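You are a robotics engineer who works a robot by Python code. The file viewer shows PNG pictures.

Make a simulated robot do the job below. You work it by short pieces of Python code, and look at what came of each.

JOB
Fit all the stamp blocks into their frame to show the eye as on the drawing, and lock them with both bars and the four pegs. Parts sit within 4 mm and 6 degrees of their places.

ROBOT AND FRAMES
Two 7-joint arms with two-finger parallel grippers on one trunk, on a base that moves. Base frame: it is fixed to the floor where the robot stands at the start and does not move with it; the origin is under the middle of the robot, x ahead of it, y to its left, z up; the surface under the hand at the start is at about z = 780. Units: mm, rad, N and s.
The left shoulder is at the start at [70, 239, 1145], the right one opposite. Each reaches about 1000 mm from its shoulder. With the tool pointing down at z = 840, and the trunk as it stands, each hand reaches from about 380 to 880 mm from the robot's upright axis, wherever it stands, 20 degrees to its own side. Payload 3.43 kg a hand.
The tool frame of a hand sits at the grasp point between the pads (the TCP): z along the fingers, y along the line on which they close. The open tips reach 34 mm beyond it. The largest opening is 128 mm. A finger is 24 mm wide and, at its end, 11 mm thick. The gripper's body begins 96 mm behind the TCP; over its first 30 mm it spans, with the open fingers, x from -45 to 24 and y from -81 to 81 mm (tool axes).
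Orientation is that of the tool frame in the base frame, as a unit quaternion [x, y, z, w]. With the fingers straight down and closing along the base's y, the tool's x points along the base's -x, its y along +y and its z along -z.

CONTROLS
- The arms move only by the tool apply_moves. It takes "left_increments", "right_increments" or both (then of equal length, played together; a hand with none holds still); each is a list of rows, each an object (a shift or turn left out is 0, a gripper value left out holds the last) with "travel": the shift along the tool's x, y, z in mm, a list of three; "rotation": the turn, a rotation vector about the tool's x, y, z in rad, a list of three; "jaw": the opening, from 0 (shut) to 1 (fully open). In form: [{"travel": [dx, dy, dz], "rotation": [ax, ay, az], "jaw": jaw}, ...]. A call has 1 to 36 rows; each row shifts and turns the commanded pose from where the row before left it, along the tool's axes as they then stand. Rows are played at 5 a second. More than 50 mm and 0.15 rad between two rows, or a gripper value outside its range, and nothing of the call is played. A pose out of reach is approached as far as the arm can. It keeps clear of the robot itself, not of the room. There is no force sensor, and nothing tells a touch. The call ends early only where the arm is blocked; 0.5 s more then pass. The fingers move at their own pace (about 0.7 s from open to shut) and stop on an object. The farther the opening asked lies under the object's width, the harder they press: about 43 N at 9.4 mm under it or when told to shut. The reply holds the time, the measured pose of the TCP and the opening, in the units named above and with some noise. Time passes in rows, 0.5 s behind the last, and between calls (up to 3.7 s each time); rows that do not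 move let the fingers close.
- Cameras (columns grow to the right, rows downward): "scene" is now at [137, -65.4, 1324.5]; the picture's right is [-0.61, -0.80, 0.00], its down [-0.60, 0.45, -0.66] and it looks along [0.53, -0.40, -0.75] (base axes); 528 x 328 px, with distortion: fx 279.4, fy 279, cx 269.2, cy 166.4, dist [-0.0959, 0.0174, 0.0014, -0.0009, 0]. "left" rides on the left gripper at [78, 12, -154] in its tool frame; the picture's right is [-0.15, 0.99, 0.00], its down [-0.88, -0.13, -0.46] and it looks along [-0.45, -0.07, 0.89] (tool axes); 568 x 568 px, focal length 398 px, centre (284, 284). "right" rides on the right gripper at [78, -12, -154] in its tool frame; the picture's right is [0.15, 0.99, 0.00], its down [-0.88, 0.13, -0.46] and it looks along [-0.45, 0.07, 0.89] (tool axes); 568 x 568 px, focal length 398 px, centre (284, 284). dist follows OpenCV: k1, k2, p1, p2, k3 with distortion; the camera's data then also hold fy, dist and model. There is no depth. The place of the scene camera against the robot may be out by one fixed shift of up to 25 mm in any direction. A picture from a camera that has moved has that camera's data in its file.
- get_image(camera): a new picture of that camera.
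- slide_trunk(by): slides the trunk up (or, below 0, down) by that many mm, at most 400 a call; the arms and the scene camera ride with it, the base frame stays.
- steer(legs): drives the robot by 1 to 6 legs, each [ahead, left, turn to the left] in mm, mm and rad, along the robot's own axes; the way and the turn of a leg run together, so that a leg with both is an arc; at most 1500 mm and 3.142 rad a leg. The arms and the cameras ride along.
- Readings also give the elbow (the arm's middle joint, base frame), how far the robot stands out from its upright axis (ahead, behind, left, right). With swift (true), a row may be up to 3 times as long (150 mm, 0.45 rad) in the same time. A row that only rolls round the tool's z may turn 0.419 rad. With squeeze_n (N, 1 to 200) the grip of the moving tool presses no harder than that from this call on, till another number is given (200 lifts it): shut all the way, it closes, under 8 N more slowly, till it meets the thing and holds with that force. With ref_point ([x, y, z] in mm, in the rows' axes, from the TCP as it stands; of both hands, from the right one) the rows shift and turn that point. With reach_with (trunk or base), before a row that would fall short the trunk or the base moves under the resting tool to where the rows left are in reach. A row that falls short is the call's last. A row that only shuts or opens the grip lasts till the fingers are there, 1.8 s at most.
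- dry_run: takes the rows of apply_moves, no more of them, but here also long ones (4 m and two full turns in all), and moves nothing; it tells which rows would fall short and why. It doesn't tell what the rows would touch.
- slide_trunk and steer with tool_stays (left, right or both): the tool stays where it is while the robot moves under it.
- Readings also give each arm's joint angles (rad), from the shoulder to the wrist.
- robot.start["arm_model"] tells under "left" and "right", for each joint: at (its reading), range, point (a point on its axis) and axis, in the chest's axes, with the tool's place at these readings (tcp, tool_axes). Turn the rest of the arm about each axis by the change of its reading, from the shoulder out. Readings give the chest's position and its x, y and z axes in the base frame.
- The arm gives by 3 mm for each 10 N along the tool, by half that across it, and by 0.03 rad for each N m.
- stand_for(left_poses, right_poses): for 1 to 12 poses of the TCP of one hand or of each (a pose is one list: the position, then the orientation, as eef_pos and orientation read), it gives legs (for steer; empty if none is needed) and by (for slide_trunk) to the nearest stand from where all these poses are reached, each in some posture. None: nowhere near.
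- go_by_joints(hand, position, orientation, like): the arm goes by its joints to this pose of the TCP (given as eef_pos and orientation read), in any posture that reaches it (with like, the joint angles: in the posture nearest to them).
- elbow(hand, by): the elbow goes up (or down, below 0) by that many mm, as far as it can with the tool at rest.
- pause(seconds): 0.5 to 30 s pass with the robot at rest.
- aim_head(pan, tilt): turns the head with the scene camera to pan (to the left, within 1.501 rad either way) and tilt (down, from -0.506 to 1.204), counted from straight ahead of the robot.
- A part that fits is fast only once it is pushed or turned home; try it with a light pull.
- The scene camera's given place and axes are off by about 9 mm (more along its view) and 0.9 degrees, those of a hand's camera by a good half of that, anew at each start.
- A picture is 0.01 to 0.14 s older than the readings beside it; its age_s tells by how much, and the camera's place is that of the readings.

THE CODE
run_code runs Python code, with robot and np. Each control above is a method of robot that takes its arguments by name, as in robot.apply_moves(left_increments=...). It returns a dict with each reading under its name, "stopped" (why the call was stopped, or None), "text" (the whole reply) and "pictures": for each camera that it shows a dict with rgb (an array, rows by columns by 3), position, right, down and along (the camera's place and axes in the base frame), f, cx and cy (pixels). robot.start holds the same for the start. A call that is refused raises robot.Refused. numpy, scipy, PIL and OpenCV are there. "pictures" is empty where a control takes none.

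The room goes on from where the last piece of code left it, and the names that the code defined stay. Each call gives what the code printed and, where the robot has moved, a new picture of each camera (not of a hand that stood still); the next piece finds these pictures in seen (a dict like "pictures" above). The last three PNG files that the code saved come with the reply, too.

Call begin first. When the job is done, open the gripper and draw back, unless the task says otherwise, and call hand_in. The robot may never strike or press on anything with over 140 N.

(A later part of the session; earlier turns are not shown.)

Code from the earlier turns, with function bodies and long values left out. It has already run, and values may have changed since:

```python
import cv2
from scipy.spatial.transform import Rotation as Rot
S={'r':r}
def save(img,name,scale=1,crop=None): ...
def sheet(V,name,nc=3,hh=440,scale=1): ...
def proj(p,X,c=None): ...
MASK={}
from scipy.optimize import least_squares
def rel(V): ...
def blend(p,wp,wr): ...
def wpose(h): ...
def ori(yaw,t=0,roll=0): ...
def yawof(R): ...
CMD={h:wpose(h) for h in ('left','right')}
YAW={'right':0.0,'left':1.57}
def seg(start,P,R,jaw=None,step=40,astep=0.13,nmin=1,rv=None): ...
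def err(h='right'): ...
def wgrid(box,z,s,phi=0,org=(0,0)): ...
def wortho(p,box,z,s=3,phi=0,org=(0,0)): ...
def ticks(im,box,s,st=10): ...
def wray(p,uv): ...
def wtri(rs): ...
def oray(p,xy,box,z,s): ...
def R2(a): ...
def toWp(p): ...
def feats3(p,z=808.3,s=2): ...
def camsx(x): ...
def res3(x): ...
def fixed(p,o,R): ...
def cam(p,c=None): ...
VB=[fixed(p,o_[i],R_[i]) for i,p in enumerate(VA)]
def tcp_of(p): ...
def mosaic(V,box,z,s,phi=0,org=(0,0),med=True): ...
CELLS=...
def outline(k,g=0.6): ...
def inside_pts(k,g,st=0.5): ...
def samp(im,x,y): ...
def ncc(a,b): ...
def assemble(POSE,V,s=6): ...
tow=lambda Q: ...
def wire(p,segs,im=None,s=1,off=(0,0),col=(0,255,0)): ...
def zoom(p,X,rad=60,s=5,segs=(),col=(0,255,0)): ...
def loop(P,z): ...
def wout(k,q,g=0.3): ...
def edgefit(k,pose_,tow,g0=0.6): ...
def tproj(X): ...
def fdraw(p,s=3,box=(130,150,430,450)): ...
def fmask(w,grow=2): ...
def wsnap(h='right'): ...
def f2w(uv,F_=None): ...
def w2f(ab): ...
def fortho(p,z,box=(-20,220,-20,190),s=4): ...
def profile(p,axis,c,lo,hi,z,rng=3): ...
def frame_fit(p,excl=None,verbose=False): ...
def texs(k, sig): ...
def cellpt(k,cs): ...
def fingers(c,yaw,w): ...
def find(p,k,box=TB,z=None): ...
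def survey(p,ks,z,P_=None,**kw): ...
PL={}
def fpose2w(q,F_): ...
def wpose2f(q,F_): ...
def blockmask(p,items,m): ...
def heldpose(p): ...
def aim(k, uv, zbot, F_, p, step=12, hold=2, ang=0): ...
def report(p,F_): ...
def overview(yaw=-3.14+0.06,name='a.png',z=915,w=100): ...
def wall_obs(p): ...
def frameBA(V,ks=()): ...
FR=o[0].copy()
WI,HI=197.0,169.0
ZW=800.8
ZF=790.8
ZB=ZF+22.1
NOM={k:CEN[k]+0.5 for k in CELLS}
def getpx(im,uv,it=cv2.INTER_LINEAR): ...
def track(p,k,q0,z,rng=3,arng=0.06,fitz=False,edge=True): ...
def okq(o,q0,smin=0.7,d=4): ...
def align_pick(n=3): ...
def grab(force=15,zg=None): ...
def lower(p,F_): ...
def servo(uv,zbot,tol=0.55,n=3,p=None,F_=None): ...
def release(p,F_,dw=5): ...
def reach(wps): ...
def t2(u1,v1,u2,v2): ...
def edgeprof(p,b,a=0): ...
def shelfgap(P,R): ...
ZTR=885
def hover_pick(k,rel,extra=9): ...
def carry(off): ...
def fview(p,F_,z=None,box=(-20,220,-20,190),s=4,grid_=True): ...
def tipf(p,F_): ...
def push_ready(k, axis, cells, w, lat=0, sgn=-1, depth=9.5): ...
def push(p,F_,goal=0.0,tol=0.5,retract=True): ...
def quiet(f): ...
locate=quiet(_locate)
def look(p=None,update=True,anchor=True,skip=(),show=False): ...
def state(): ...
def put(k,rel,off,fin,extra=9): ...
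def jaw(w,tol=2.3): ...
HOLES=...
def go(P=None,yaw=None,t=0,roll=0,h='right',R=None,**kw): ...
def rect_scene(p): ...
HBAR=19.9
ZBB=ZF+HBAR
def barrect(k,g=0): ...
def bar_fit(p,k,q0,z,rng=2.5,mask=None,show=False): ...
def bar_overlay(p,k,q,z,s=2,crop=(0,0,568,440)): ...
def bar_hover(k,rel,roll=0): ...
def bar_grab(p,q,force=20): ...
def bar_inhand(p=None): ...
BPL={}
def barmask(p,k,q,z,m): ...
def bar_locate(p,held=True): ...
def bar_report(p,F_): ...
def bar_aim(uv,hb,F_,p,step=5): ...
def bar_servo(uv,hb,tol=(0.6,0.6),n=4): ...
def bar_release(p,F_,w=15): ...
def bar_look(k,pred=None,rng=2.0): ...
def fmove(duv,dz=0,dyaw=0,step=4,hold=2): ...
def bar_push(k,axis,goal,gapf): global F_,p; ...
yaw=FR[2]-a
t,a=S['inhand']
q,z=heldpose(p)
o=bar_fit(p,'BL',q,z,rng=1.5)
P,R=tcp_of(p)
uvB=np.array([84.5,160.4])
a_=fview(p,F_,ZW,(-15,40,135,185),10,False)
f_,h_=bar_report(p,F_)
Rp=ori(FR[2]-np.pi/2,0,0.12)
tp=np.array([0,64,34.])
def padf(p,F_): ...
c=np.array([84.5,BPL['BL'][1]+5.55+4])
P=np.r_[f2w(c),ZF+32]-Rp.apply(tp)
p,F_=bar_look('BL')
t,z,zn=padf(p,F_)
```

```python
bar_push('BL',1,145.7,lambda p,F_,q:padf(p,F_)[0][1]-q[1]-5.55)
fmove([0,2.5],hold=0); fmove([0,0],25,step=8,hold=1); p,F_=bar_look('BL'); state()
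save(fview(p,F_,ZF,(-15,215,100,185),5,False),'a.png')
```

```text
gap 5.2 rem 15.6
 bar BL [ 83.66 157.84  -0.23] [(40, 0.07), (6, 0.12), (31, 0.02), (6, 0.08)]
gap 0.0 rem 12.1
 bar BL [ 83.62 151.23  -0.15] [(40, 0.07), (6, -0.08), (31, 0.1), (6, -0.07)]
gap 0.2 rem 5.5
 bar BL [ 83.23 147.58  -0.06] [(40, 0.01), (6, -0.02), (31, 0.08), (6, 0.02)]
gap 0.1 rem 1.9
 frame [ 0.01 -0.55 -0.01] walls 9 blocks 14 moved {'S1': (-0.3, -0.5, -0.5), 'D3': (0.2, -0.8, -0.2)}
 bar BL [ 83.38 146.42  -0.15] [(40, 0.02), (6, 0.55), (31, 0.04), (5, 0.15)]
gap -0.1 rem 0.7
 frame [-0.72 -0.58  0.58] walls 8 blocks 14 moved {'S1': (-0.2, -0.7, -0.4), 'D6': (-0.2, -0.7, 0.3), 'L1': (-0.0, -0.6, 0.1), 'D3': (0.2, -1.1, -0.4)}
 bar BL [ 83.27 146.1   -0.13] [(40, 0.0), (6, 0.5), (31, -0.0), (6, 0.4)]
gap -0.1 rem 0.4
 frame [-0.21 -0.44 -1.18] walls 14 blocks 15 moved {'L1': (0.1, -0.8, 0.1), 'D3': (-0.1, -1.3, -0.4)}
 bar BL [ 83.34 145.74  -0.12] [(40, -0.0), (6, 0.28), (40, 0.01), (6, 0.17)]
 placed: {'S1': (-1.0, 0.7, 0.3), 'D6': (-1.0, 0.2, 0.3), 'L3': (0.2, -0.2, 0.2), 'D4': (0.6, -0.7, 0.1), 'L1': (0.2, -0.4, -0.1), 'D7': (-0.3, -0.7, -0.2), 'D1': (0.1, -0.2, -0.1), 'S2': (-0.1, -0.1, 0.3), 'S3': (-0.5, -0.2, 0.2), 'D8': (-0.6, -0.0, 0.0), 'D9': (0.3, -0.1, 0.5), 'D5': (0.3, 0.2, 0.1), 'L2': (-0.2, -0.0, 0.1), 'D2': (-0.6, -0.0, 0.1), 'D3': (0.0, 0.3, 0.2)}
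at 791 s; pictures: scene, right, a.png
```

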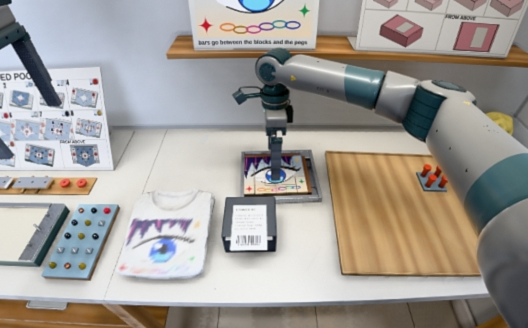

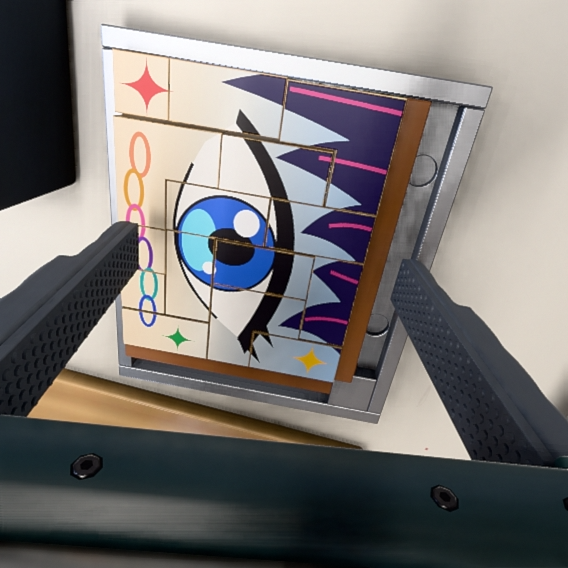

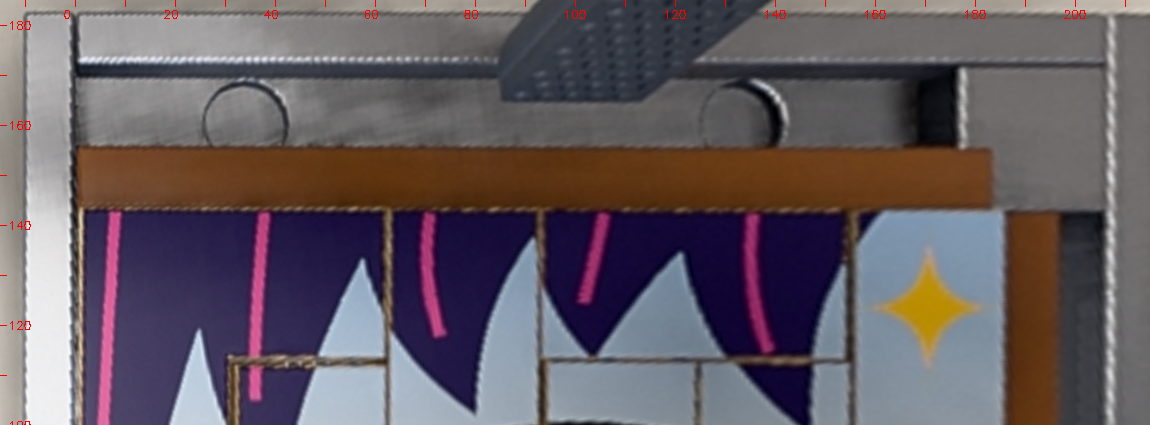

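```python
go(CMD['right'][0]+[0,-40,15],FR[2]-np.pi/2,0,0)
go(np.r_[f2w([110,70]),ZTR],-3.0); go(np.r_[f2w([115,90]),ZTR+5],-3.9,0,hold=2)
p=wsnap(); p2=dict(p); m=p['mask']
for k,q in BPL.items(): m=barmask(p,k,fpose2w(q,FR),ZBB,m)
p2['mask']=m; F_,obs=locate(p2)
for k,v in obs.items():
    if v[1]>0.8 and v[2]>0.5: PL[k]=v[0]
state(); save(fview(p,F_,ZF,(-15,215,-15,185),4,False),'a.png')
go([200,690,ZTR+10],-1.57,0,hold=0)
PV=[]
for P,yaw,t in [([290,700,900],-1.57,0.1),([298,700,900],0.0,0.25)]:
    go(P,yaw,t,hold=2); PV.append(wsnap())
sheet([zoom(v,[298,700,810],90,4) for v in PV],'b.png',2,2000)
```

```text
frame [-0.86 -1.   -1.65] walls 17 blocks 15 moved {'D3': (-0.2, -1.2, -0.0)}
 placed: {'S1': (-1.0, 0.6, 0.2), 'D6': (-1.0, 0.2, -0.2), 'L3': (0.2, -0.4, 0.1), 'D4': (0.2, -0.6, 0.3), 'L1': (0.2, -0.4, -0.1), 'D7': (-0.1, -0.5, -0.1), 'D1': (-0.2, -0.5, 0.1), 'S2': (-0.2, -0.0, 0.6), 'S3': (-0.5, -0.3, 0.0), 'D8': (-0.8, -0.1, -0.1), 'D9': (-0.0, -0.2, 0.1), 'D5': (0.1, 0.1, 0.1), 'L2': (0.0, -0.1, 0.1), 'D2': (-0.6, -0.3, 0.1), 'D3': (-0.1, -1.0, 0.2)}
at 805 s; pictures: scene, right, a.png, b.png
```

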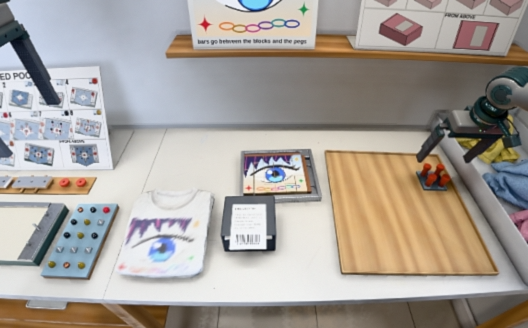

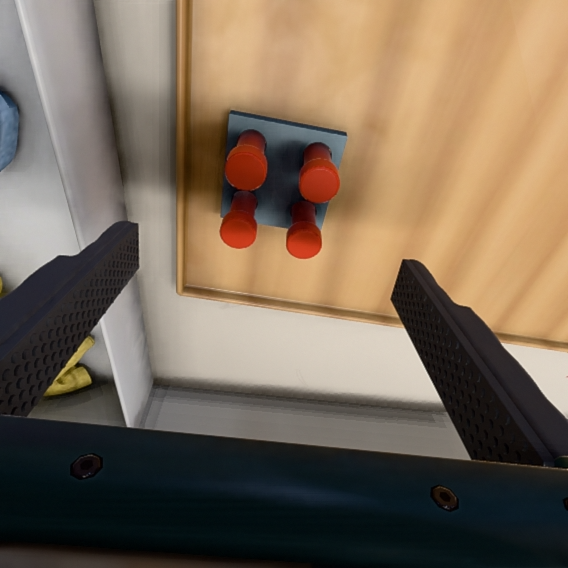

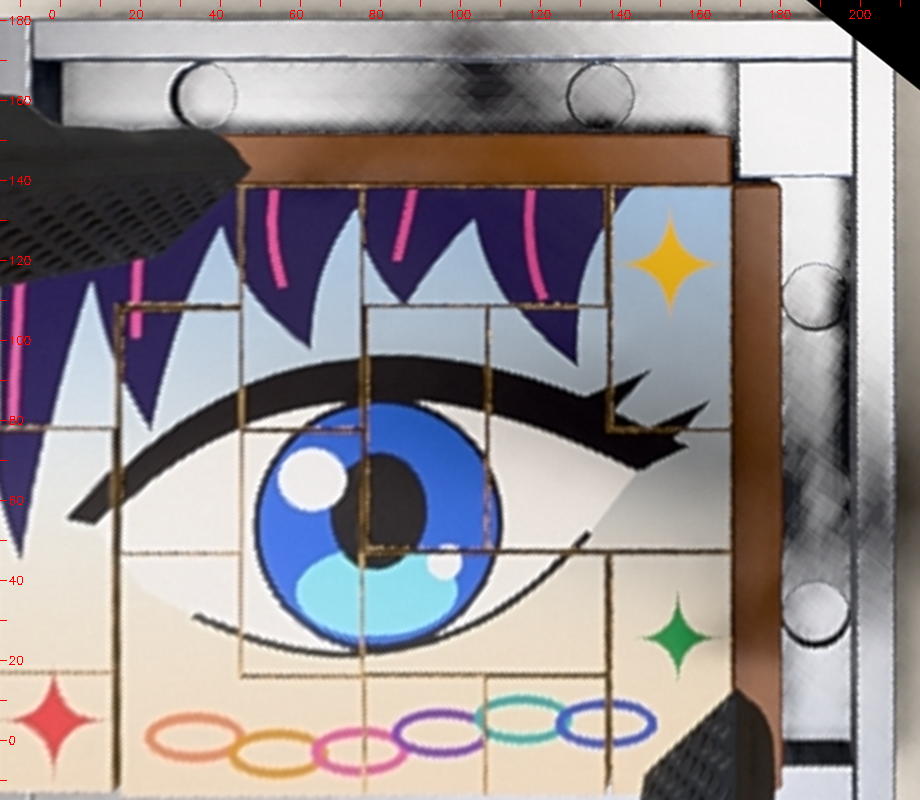

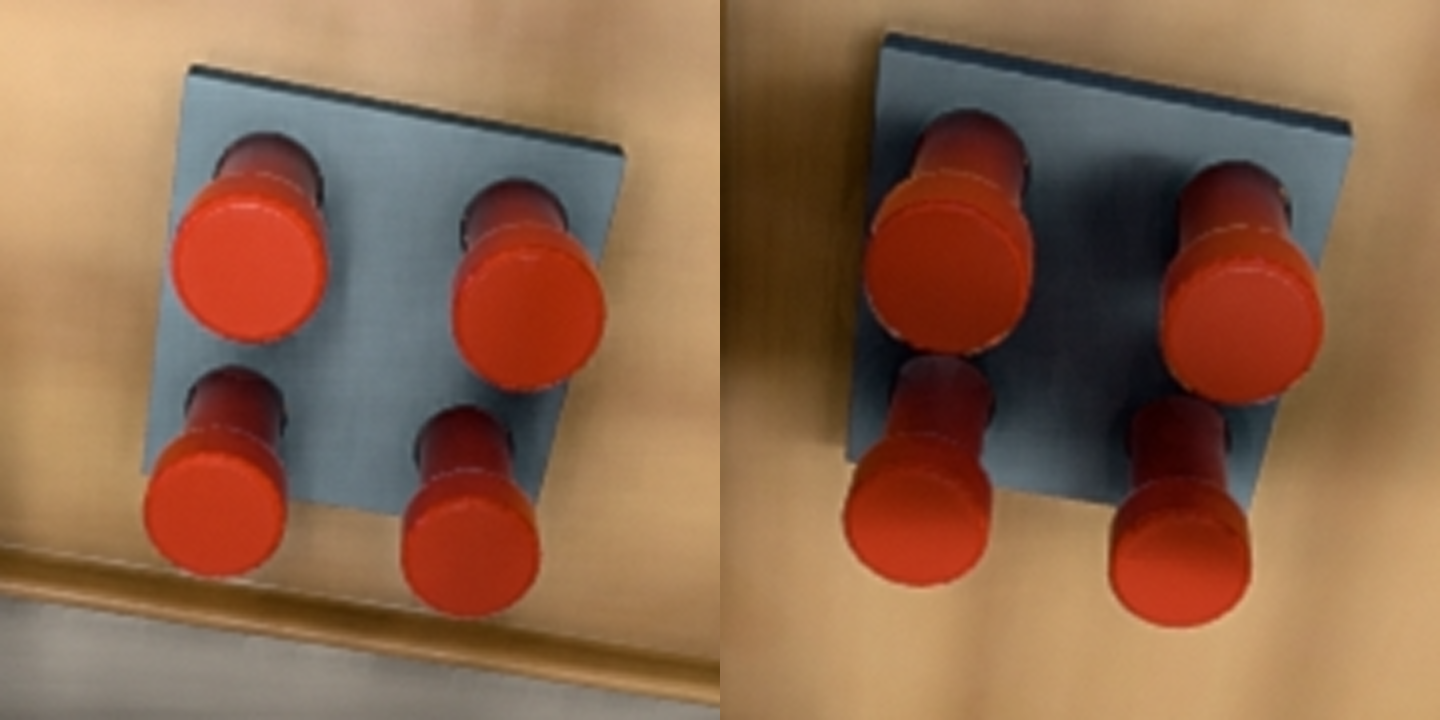

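```python
def red_contour(p,X,rad=70,mask=None):
    u=np.round(proj(p,np.array(X,float))).astype(int); x0,y0=np.maximum(u-rad,0); x1,y1=np.minimum(u+rad,568)
    if x1-x0<10 or y1-y0<10: return np.zeros((0,2))
    im=cv2.resize(p['rgb'][y0:y1,x0:x1].astype(np.float32),None,fx=4,fy=4,interpolation=cv2.INTER_CUBIC).clip(0)
    r=(im[...,0]-im[...,1])/(im[...,0]+im[...,1]+15); m=(cv2.GaussianBlur(r,(0,0),1.5)>0.36).astype(np.uint8)
    cs,_=cv2.findContours(m,cv2.RETR_EXTERNAL,cv2.CHAIN_APPROX_NONE); cs=[c[::4,0] for c in cs if len(c)>150]
    if not cs: return np.zeros((0,2))
    c=np.vstack(cs); c=c[(c>1).all(1)&(c[:,0]<m.shape[1]-2)&(c[:,1]<m.shape[0]-2)]; uv=(c+0.5)/4-0.5+[x0,y0]
    mk=p.get('mask',MASK['right']) if mask is None else mask
    return uv[getpx(mk,uv.astype(np.float32),cv2.INTER_NEAREST)[:,0]>0]
def peg_res(p,uv,X,tilt,G):
    # X top centre, tilt = (da,db) of the axis per mm of height; G=(Rh,hh,Rs,L)
    o,Rc,f=cam(p); d=np.c_[(uv-283.5)/f,np.ones(len(uv))]@Rc.T
    ax=np.r_[tilt,1.]; ax/=np.linalg.norm(ax); Rp=Rot.align_vectors([ax],[[0,0,1]])[0].as_matrix()
    o=(o-X)@Rp; d=d@Rp; s=d[:,:2]/d[:,2:]; c=o[:2]-s*o[2]; zs=-(c*s).sum(1)/np.maximum((s*s).sum(1),1e-9)
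    dist=lambda z0,z1:np.linalg.norm(c+s*np.clip(zs,z0,z1)[:,None],axis=1)
    return np.minimum(dist(-G[1],-0.4)-G[0],dist(-G[3],-G[1])-G[2])
VP=[VB[i] for i in (1,2,4,5,7,19,20,23)]+PV
UV=[red_contour(p,[298,700,815],130) for p in VP]; print([len(u) for u in UV])
def rs(x):
    X=x[:8].reshape(4,2); tl_=x[13:21].reshape(4,2)/100; v=x[21:].reshape(-1,2); out=[]
    for i,(p,uv) in enumerate(zip(VP,UV)): out.append(np.min([peg_res(p,uv,np.r_[X[j]+(v[i-8] if i>=8 else 0),x[8]],tl_[j],x[9:13]) for j in range(4)],0))
    return np.concatenate(out+[tl_.ravel()*10,v.ravel()*0.1])
x0=np.r_[277.5,681,317.5,680,279,720.5,319,719.5,829,11,10,8,36,np.zeros(8),np.zeros(4)]
for fs in (1,0.3): r_=least_squares(rs,x0,loss='cauchy',f_scale=fs); x0=r_.x
print(x0[:8].reshape(4,2),x0[8:13],x0[13:21],x0[21:],np.median(np.abs(r_.fun)))
PEG=x0[:8].reshape(4,2).copy(); ZP=x0[8]; PG=x0[9:13].copy()
```

```text
[324, 480, 550, 235, 514, 407, 465, 533, 496, 579]
[[278.02 681.79]
 [317.84 680.36]
 [279.53 721.68]
 [319.44 720.25]] [829.88  10.47   8.37   6.61  39.27] [-0.97 -0.76 -0.21 -0.7   0.53 -0.5   2.5   0.04] [ 0.51 -0.03  0.14  0.21] 0.22933531312814992
at 805 s; pictures: none, as the robot has not moved
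```

```python
def circ(c,r,z,n=36): 
    a=np.linspace(0,2*np.pi,n,endpoint=False); return loop(np.c_[c[0]+r*np.cos(a),c[1]+r*np.sin(a)],z)
sg=sum([circ(c,10.5,ZP-0.4)+circ(c,10.5,ZP-8.5)+circ(c,8,792.5) for c in PEG],[])
im=zoom(VB[20],[298,700,812],75,6,sg); u0=np.round(proj(VB[20],np.array([298,700,812.]))).astype(int)-75
for u in UV[6]: cv2.circle(im,tuple(np.round((u-u0+0.5)*6).astype(int)),1,(255,255,0),-1)
save(im,'a.png')
TLT=0.09
def peg_fit(p,X,G=None,free=(0,1),tilt=(0,0),rad=45,mask=None,sel=1.5):
    G=PG if G is None else G; X=np.array(X,float); tilt=np.array(tilt,float)
    uv=red_contour(p,X-[0,0,12],rad,mask); e=peg_res(p,uv,X,tilt,G); uv=uv[np.abs(e)<3.5]
    def un(x):
        v=np.r_[X,tilt*100].copy(); v[list(free)]+=x; return v[:3],v[3:]/100
    x=np.zeros(len(free))
    for fs in (1,0.25): r_=least_squares(lambda x:np.r_[peg_res(p,uv,*un(x),G),0.05*x],x,loss='cauchy',f_scale=fs); x=r_.x
    return *un(x),len(uv),round(float(np.median(np.abs(r_.fun))),2)
PG[2]=7.4
def peg_hover(i,yaw=0.06):
    R=ori(yaw,TLT); tipv=R.apply([0,0,29.5]); X=np.r_[PEG[i],ZP]
    go(np.r_[CMD['right'][0][:2],max(895,CMD['right'][0][2])]); go(np.r_[PEG[i]-tipv[:2],895],yaw,TLT,w=29); jaw(29)
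    go(X+[0,0,16]-tipv,hold=2)
    for it in range(4):
        p=wsnap(); o=peg_fit(p,X); P,R=tcp_of(p); e=o[0][:2]-(P+R.apply([0,0,29.5]))[:2]; print(o,e,P[2],p['w'])
        assert o[2]>60 and np.abs(o[0]-X).max()<3 and o[3]<0.5
        if np.abs(e).max()<0.6 or it==3: break
        go(CMD['right'][0]+np.r_[e,0],hold=2)
    return p,o[0]
p,X=peg_hover(0)
save(zoom(p,X-[0,0,10],70,6,circ(X,10.5,ZP-0.4)+circ(X,8,792.5)),'b.png')
```

```text
(array([277.99, 681.5 , 829.88]), array([0., 0.]), 152, 0.2) [-0.63  0.42] 877.9319964275479 29.4
(array([277.55, 680.99, 829.88]), array([0., 0.]), 165, 0.28) [ 0.25 -0.05] 878.152483976349 29.4
at 808 s; pictures: scene, right, a.png, b.png
```

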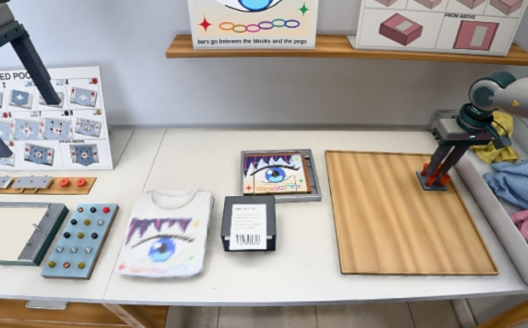

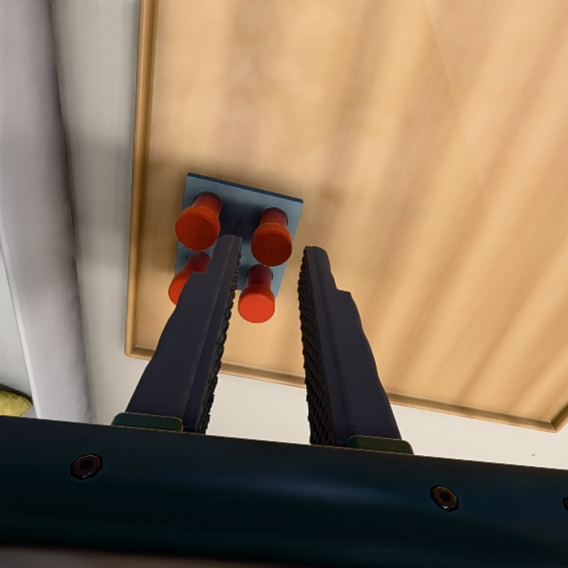

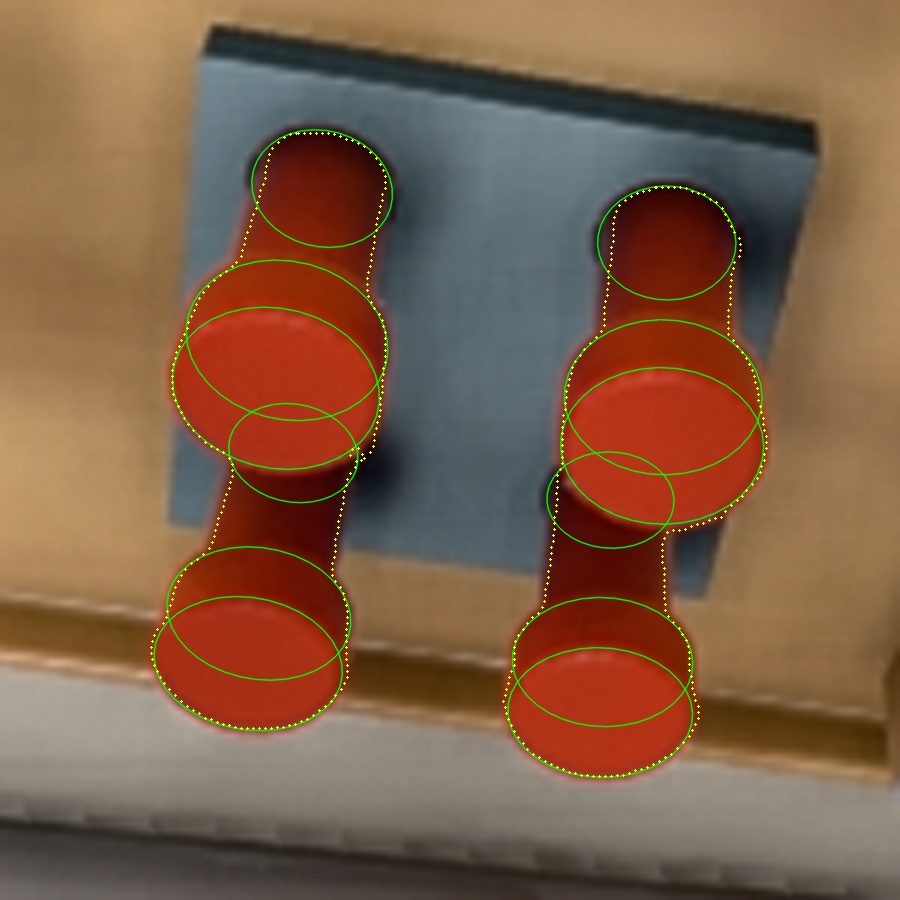

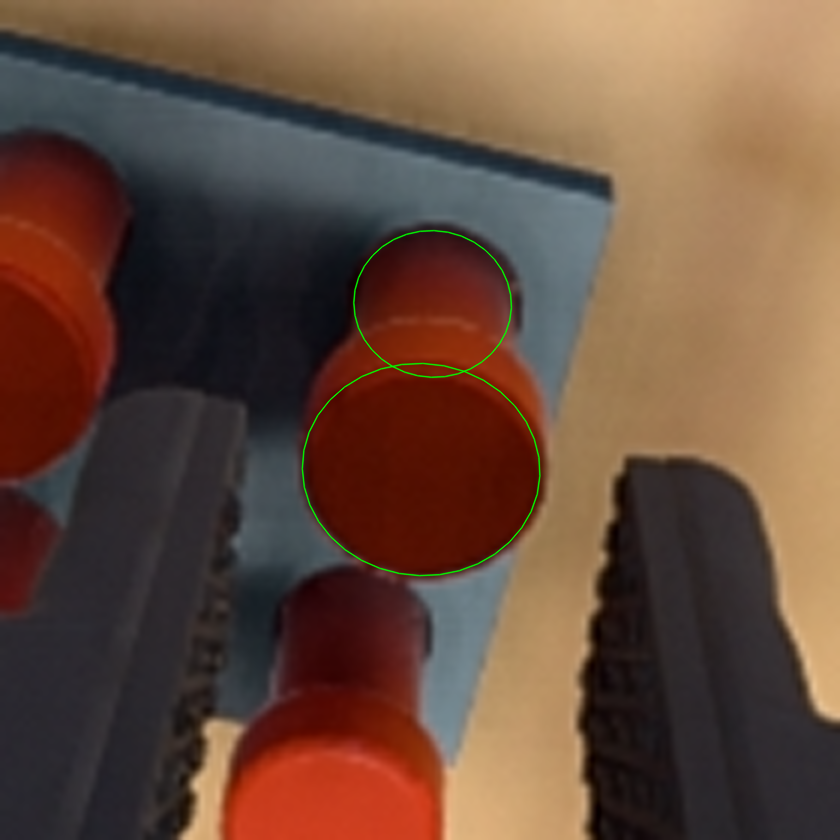

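```python
PG[2]=6.9
def peg_grab(p,X,force=30):
    z=tcp_of(p)[0][2]; go(CMD['right'][0]+[0,0,ZP+34*np.cos(TLT)-9.5-z],step=6,hold=2)
    p=wsnap(); o=peg_fit(p,X); P,R=tcp_of(p); e=o[0][:2]-(P+R.apply([0,0,29.5]))[:2]; print('down',o,e,P[2]); assert P[2]<ZP+34-6.5 and np.abs(e).max()<2.5
    if np.abs(e).max()>0.7:
        go(CMD['right'][0]+np.r_[e,0],hold=2); p=wsnap(); o=peg_fit(p,X); P,R=tcp_of(p); e=o[0][:2]-(P+R.apply([0,0,29.5]))[:2]; print('down',o,e,P[2])
    go(w=0,hold=4,squeeze_n=force); p=wsnap(); o=peg_fit(p,o[0]); P,R=tcp_of(p); print('gripped',p['w'],o,P[2]); assert 18<p['w']<23
    S['peg']=(R.inv().apply(o[0]-P),R.inv().apply([0,0,1.]))
    go(CMD['right'][0]+[0,0,10],step=2.5,hold=1); S['lift']=wsnap(); go(CMD['right'][0]+[0,0,42],step=10,hold=1); return wsnap()
def pegpose(p):
    P,R=tcp_of(p); t,ax=S['peg']; return P+R.apply(t),R.apply(ax)
def pegwire(p,L=None):
    X,ax=pegpose(p); L=PG[3] if L is None else L; B=X-ax*L; return circ(X,10.7,X[2])+circ(B,7.5,B[2])
p=peg_grab(p,X); print(S['peg'])
X,ax=pegpose(p); print(peg_fit(p,X,free=(0,1,3,4)))
sheet([zoom(v,pegpose(v)[0]-[0,0,15],60,6,pegwire(v,42)) for v in (S['lift'],p)],'a.png',2,2000)
```

```text
down (array([277.8 , 681.49, 829.88]), array([0., 0.]), 161, 0.17) [-0.16 -0.52] 854.1147764501395
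gripped 20.5 (array([278.18, 681.62, 829.88]), array([0., 0.]), 98, 0.15) 854.1497602675171
(array([-0.03,  0.04, 24.37]), array([-0.09,  0.  , -1.  ]))
(array([278.87, 681.31, 881.37]), array([0., 0.]), 85, 0.27)
at 814 s; pictures: scene, right, a.png
```

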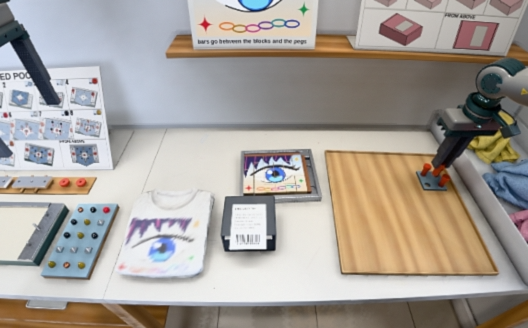

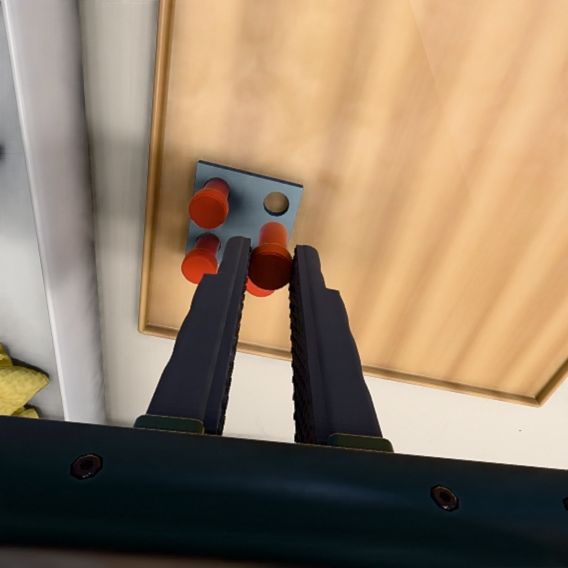

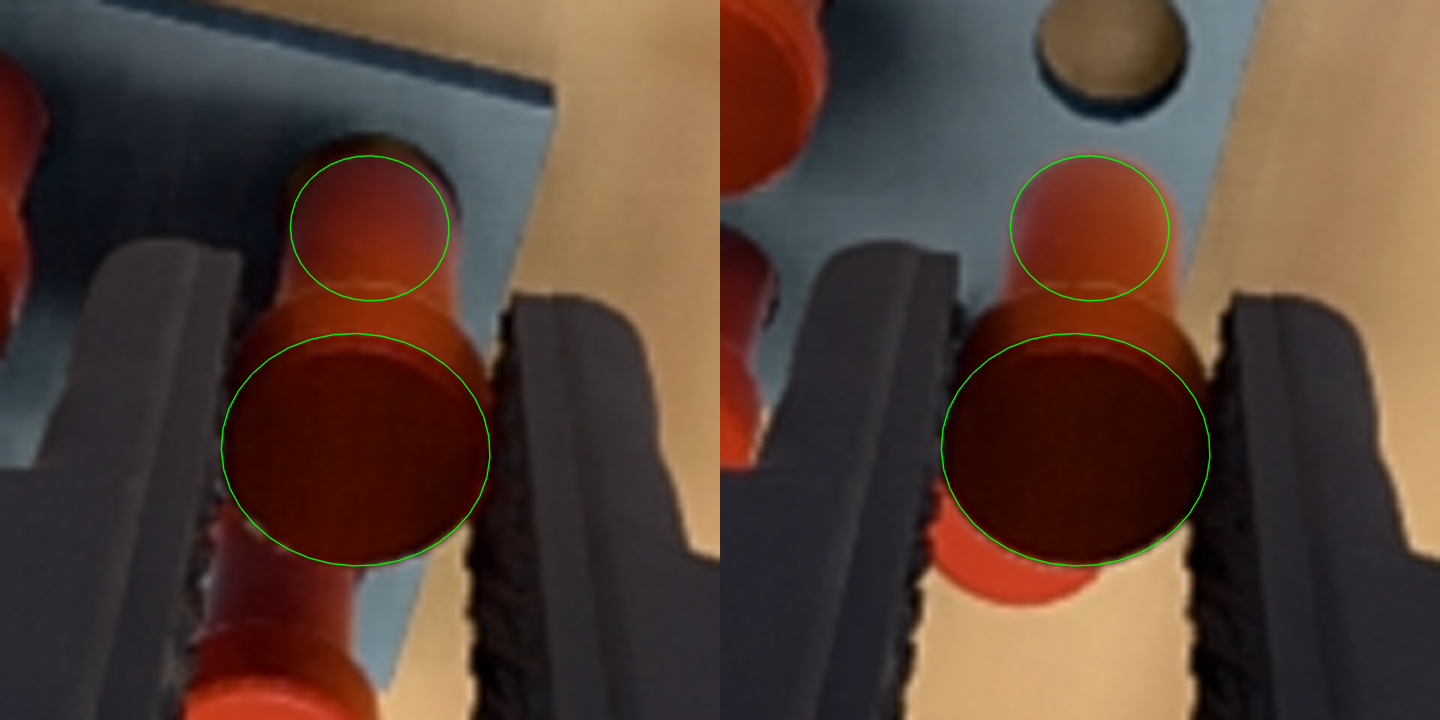

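```python
PG[3]=43.0
def pegmask(p,m):
    X,ax=pegpose(p); a=np.linspace(0,2*np.pi,16,endpoint=False); c=np.c_[np.cos(a),np.sin(a),0*a]; m=m.copy()
    cv2.fillConvexPoly(m,cv2.convexHull(np.round(proj(p,np.vstack([X+12*c,X-ax*44+10*c]))).astype(np.int32)),0); return m
PPL={}
def masked(p,held=True):
    m=p['mask']
    if held: m=pegmask(p,m)
    for k,X in PPL.items():
        a=np.linspace(0,2*np.pi,16,endpoint=False); c=np.c_[np.cos(a),np.sin(a),0*a]; Xw=np.r_[f2w(X[:2]),X[2]]; m=m.copy()
        cv2.fillConvexPoly(m,cv2.convexHull(np.round(proj(p,np.vstack([Xw+12*c,Xw-[0,0,32]+10*c]))).astype(np.int32)),0)
    for k,q in BPL.items(): m=barmask(p,k,fpose2w(q,FR),ZBB,m)
    p2=dict(p); p2['mask']=m; return p2
go([100,690,915],0.06,TLT)
MV=[]
for uv,yaw,t in [((100,100),0.06,0),((130,85),-1.5,0),((100,85),-3.08,0),((100,80),-3.9,-0.05),((110,75),-4.65,0)]:
    go(np.r_[f2w(uv),912],yaw,t,hold=2); MV.append(masked(wsnap()))
def frameBA2(V,ks,fixz=True):
    WO=[];BO=[]
    for p in V:
        p2=dict(p); p2['mask']=blockmask(p,[(k,fpose2w(q,FR),ZB) for k,q in PL.items()],p['mask']); WO.append(wall_obs(p2)); bo=[]
        for ki,k in enumerate(ks):
            t=track(p,k,fpose2w(PL[k],FR),ZB,rng=2,arng=0)
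            if t is not None and t[1]>0.85 and t[2]>0.55: bo.append((ki,*proj(p,np.r_[t[0][:2],ZB]),t[0][2]))
        BO.append(np.array(bo).reshape(-1,4))
    CM=[cam(p) for p in V]; nk=len(ks)
    def cm(x,i): v=x[7+2*nk:].reshape(-1,6); return CM[i][0]+v[i,:3],Rot.from_rotvec(v[i,3:]/1000).as_matrix()@CM[i][1]
    def rs(x):
        F_=x[:3]*[1,1,.01]; wi,hi,zw,zb=x[3:7]; B=x[7:7+2*nk].reshape(-1,2); v=x[7+2*nk:].reshape(-1,6); out=[(v/np.array([.5,.5,.5,1.3,1.3,1.3])).ravel(),[(zb-ZB)/0.7,(zb-zw-12.1)/0.3]]
        for i in range(len(V)):
            o,R=cm(x,i)
            def bk(uv,z):
                d=np.c_[(uv-283.5)/397.8,np.ones(len(uv))]@R.T; X=o+d*((z-o[2])/d[:,2])[:,None]; return (X[:,:2]-F_[:2])@R2(F_[2])
            if len(WO[i]):
                w_=WO[i][:,0].astype(int); U=bk(WO[i][:,1:],zw); out.append((np.where(w_<2,U[:,0],U[:,1])-np.array([-5,wi+5,-5,hi+5])[w_])/0.35)
            if len(BO[i]): out.append(((bk(BO[i][:,1:3],zb)-B[BO[i][:,0].astype(int)])/0.12).ravel())
        out.append(((B-np.array([PL[k][:2] for k in ks]).reshape(-1,2))/10).ravel())
        return np.concatenate(out)
    x0_=np.r_[FR*[1,1,100],WI,HI,ZW,ZB,np.array([PL[k][:2] for k in ks]).ravel(),np.zeros(6*len(V))]
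    r_=least_squares(rs,x0_,loss='soft_l1',f_scale=1.5); x=r_.x; F_=x[:3]*[1,1,.01]; print('FR',F_*[1,1,100],'was',FR*[1,1,100],'dims,z',x[3:7],'med',np.median(np.abs(r_.fun)))
    res_={}
    for ki,k in enumerate(ks):
        an=[b[3] for bo in BO for b in bo if int(b[0])==ki]
        res_[k]=np.r_[x[7+2*ki:9+2*ki],(np.median(an)-F_[2]+np.pi)%(2*np.pi)-np.pi if an else PL[k][2]]
    print({k:tuple(float(round(v,1)) for v in np.r_[q[:2]-NOM[k],np.degrees(q[2])]) for k,q in res_.items()})
    return F_,x[3:7],res_,[fixed(p,*cm(x,i)) for i,p in enumerate(V)]
o=frameBA2(MV,list(CELLS)); MVf=o[3]
ims=[]
for p in MVf:
    row=[]
    for c in HOLES.values():
        im=wortho(p,(c[0]-12,c[0]+12,c[1]-12,c[1]+12),o[1][3]-22.1,12.5,o[0][2],o[0][:2])[0].copy(); cv2.circle(im,(150*16,150*16),int(8.5*12.5*16),(0,255,0),1,cv2.LINE_AA,4); row.append(im)
    ims.append(np.vstack(row))
save(np.hstack(ims),'a.png')
```

```text
FR [-243.58  629.3     6.09] was [-243.16  629.27    6.09] dims,z [196.96 168.82 801.36 813.55] med 0.1853269231502086
{'L1': (0.3, -0.5, -0.2), 'D1': (-0.1, -0.7, -0.0), 'D2': (-0.6, -0.6, -0.0), 'D3': (-0.3, -1.2, -0.0), 'D4': (0.4, -0.7, 0.2), 'D5': (0.1, -0.1, 0.1), 'L2': (-0.3, -0.2, -0.2), 'D6': (-0.6, 0.3, 0.0), 'D7': (-0.1, -0.5, -0.3), 'D8': (-1.0, -0.1, -0.2), 'D9': (-0.3, -0.1, 0.1), 'L3': (0.2, -0.2, 0.1), 'S1': (-0.7, 0.9, 0.2), 'S2': (-0.3, 0.2, 0.4), 'S3': (-0.7, -0.1, 0.0)}
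at 827 s; pictures: scene, right, a.png
```

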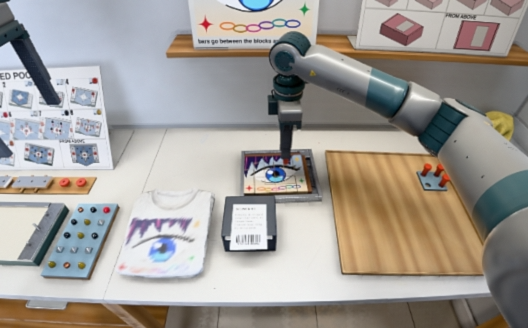

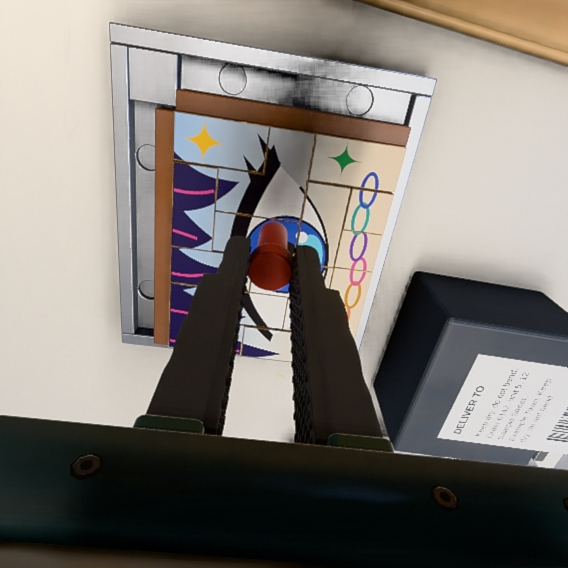

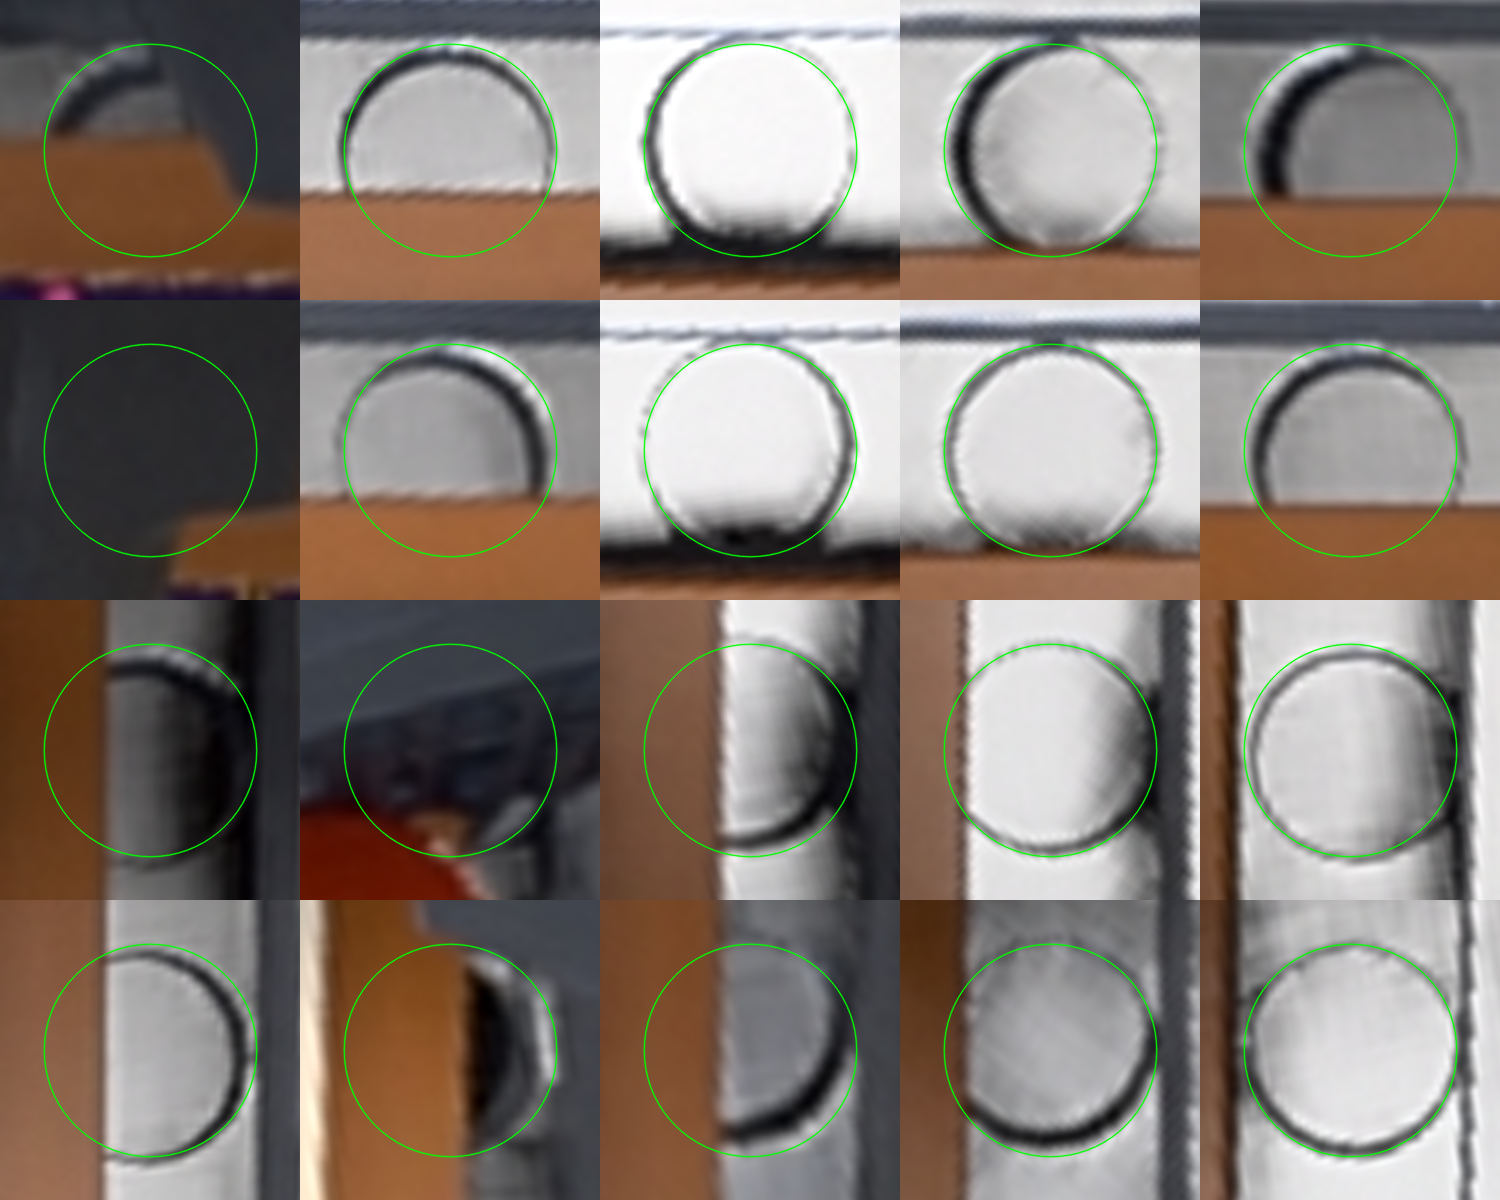

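```python
FR=o[0].copy(); PL.update(o[2]); WI,HI=o[1][:2]; ZW=801.2; ZB=813.3; ZF=790.9; ZBB=ZF+HBAR
HOLES={'H1':np.array([34.8,160.4]),'H2':np.array([134.3,160.4]),'H3':np.array([188.4,110.0]),'H4':np.array([188.4,30.6])}
def pnp(p,held=True):
    p=masked(p,held); p2=dict(p); p2['mask']=blockmask(p,[(k,fpose2w(q,FR),ZB) for k,q in PL.items()],p['mask']); wo=wall_obs(p2); bo=[];ks=[]
    for k,q in PL.items():
        t=track(p,k,fpose2w(q,FR),ZB,rng=2,arng=0)
        if t is not None and t[1]>0.8 and t[2]>0.45: bo.append((*q[:2],*proj(p,np.r_[t[0][:2],ZB]))); ks.append(k)
    bo=np.array(bo).reshape(-1,4); o0,R0_,f=cam(p)
    def cm(v): return o0+v[:3],Rot.from_rotvec(v[3:]/1000).as_matrix()@R0_
    def rs(v):
        o,R=cm(v)
        def bk(uv,z):
            d=np.c_[(uv-283.5)/397.8,np.ones(len(uv))]@R.T; return w2f((o+d*((z-o[2])/d[:,2])[:,None])[:,:2])
        out=[v/[.8,.8,.7,1.5,1.5,1.5],((bk(bo[:,2:],ZB)-bo[:,:2])/0.15).ravel()]
        if len(wo): w_=wo[:,0].astype(int); U=bk(wo[:,1:],ZW); out.append((np.where(w_<2,U[:,0],U[:,1])-np.array([-5,WI+5,-5,HI+5])[w_])/0.4)
        return np.concatenate(out)
    r_=least_squares(rs,np.zeros(6),loss='soft_l1',f_scale=1.5); e=r_.fun[6:6+2*len(bo)].reshape(-1,2)*0.15
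    mv={k:np.round(x,1) for k,x in zip(ks,e) if np.abs(x).max()>0.55}
    if mv or len(bo)<3: print('  pnp',r_.x,len(bo),len(wo),'moved',mv)
    return fixed(p,*cm(r_.x))
def pegtip(p):
    X,ax=pegpose(p); B=X-ax*PG[3]; return w2f(B[:2]),B[2]-ZF,R2(-FR[2])@ax[:2]
def peg_look(H):
    p=pnp(wsnap()); uv,h_,tl_=pegtip(p); print(' peg off',uv-HOLES[H],'h',round(h_,1),'tilt',np.round(np.degrees(tl_),1),'cmd gap',np.round(tcp_of(p)[0]-CMD['right'][0],1),'w',p['w']); return p,uv-HOLES[H],h_
def peg_servo(H,off,h,tol,n=5,step=3,first=None):
    p,e,h_=peg_look(H) if first is None else first
    for it in range(n):
        d=np.array(off)-e
        if (np.abs(d)<tol).all() and abs(h-h_)<1.2: break
        assert np.abs(d).max()<6
        fmove(d*(1 if it==0 else 0.8),h-h_ if abs(h-h_)>0.6 else 0,step=step); p,e,h_=peg_look(H)
    return p,e,h_
def peg_carry(H,yaw,off):
    R=ori(yaw,TLT); t,ax=S['peg']; B=R.apply(t-ax*PG[3]); P=np.r_[f2w(HOLES[H]+off),ZF+27]-B
    go([P[0],min(P[1],735),912],yaw,TLT); go(np.r_[P[:2],905],step=15); go(P,step=10,hold=2)
def pegview(p,H,s=7):
    return zoom(p,np.r_[f2w(HOLES[H]),ZF+15],55,s,circ(f2w(HOLES[H]),8.5,ZF)+pegwire(p)[36:])
go(np.r_[f2w([130,70]),912],-3.0,0)
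peg_carry('H4',FR[2]-np.pi/2,[1.5,0])
r3=peg_servo('H4',[1.5,0],26,[0.8,0.6]); a_=pegview(r3[0],'H4')
r3=peg_servo('H4',[1.5,0],15,[1.5,1.5],n=1,first=r3); assert r3[2]<18
r3=peg_servo('H4',[-0.2,0],14,[0.4,0.35],first=r3)
save(np.hstack([a_,pegview(r3[0],'H4')]),'a.png')
```

```text
peg off [ 1.9 -0.4] h 30.2 tilt [-0.3 -0.1] cmd gap [ 0.2 -0.6  3.2] w 20.5
 peg off [ 1.29 -0.55] h 26.4 tilt [-0.2 -0.1] cmd gap [ 0.1 -1.1  3.6] w 20.5
 peg off [ 2.59 -0.04] h 13.9 tilt [-0.2 -0.1] cmd gap [ 1.2 -1.1  2.5] w 20.5
 peg off [-0.25  0.36] h 13.6 tilt [-0.3 -0.1] cmd gap [ 1.1 -0.7  2.2] w 20.5
 peg off [-0.1  -0.53] h 14.4 tilt [-0.3 -0.1] cmd gap [ 1.2 -1.4  3. ] w 20.5
 peg off [-0.79  0.71] h 14.2 tilt [-0.2 -0.1] cmd gap [ 0.6 -0.5  2.9] w 20.5
 peg off [-0.66 -0.18] h 13.9 tilt [-0.2 -0.1] cmd gap [ 0.3 -0.9  2.5] w 20.5
 peg off [-0.62 -0.17] h 13.9 tilt [-0.3 -0.1] cmd gap [-0.1 -1.   2.5] w 20.5
at 840 s; pictures: scene, right, a.png
```

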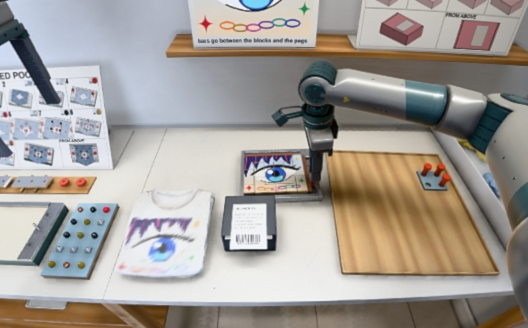

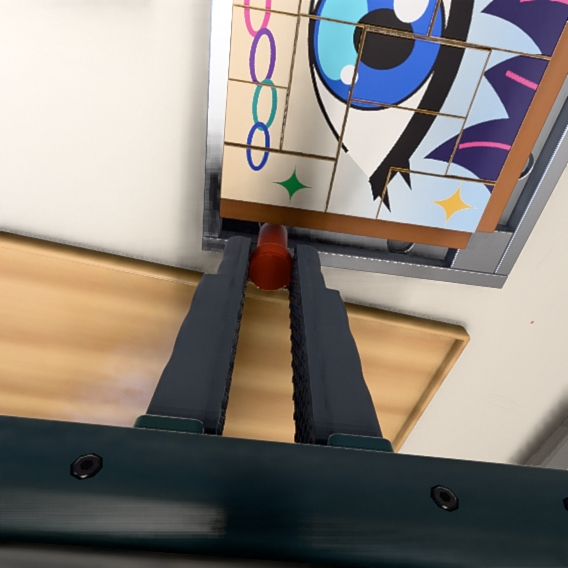

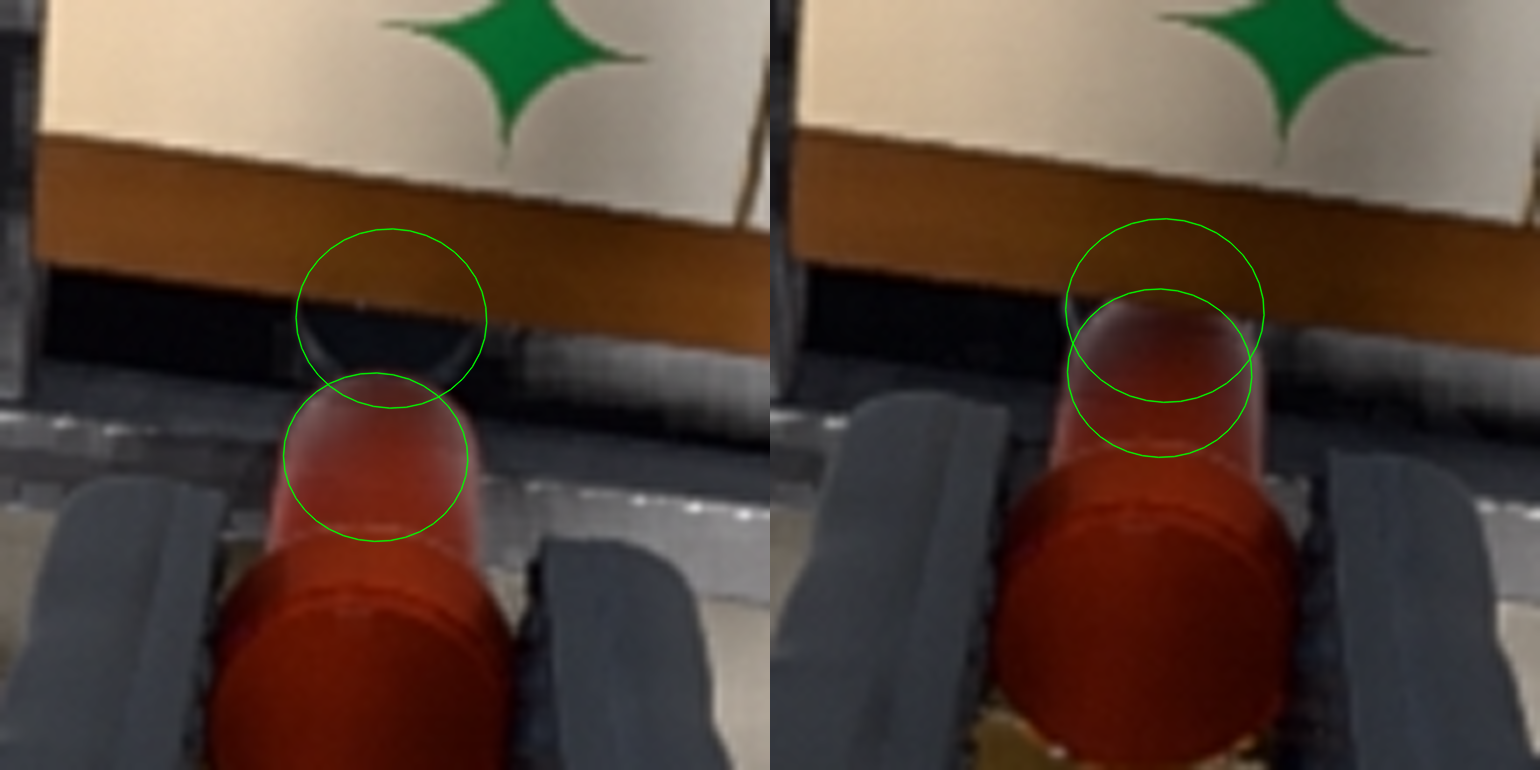

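```python
fmove([0.2,0.1],-8,step=2); r3=peg_look('H4'); assert r3[2]<8.2
r3=peg_servo('H4',[0,0],2.0,[0.35,0.3],first=r3,step=2)
fmove([0,0],-r3[2]-2.5,step=1); r3=peg_look('H4')
save(pegview(r3[0],'H4'),'a.png')
```

```text
peg off [-0.11 -0.56] h 5.9 tilt [-0.3 -0. ] cmd gap [ 0.3 -1.5  2.5] w 20.5
 peg off [-0.42  1.38] h 1.2 tilt [-0.3 -0. ] cmd gap [-0.3 -0.1  1.7] w 20.5
 peg off [ 0.57 -0.64] h 1.6 tilt [-0.2 -0.2] cmd gap [ 0.5 -1.1  1.4] w 20.5
 peg off [-0.26 -0.38] h 2.5 tilt [-0.3 -0.1] cmd gap [ 0.1 -1.3  2.2] w 20.5
 peg off [-0.04 -0.25] h 2.2 tilt [-0.3 -0.1] cmd gap [ 0.  -1.5  2. ] w 20.5
 peg off [-0.16  0.18] h -1.6 tilt [-0.3 -0.1] cmd gap [-0.1 -1.1  2.9] w 20.5
at 847 s; pictures: scene, right, a.png
```

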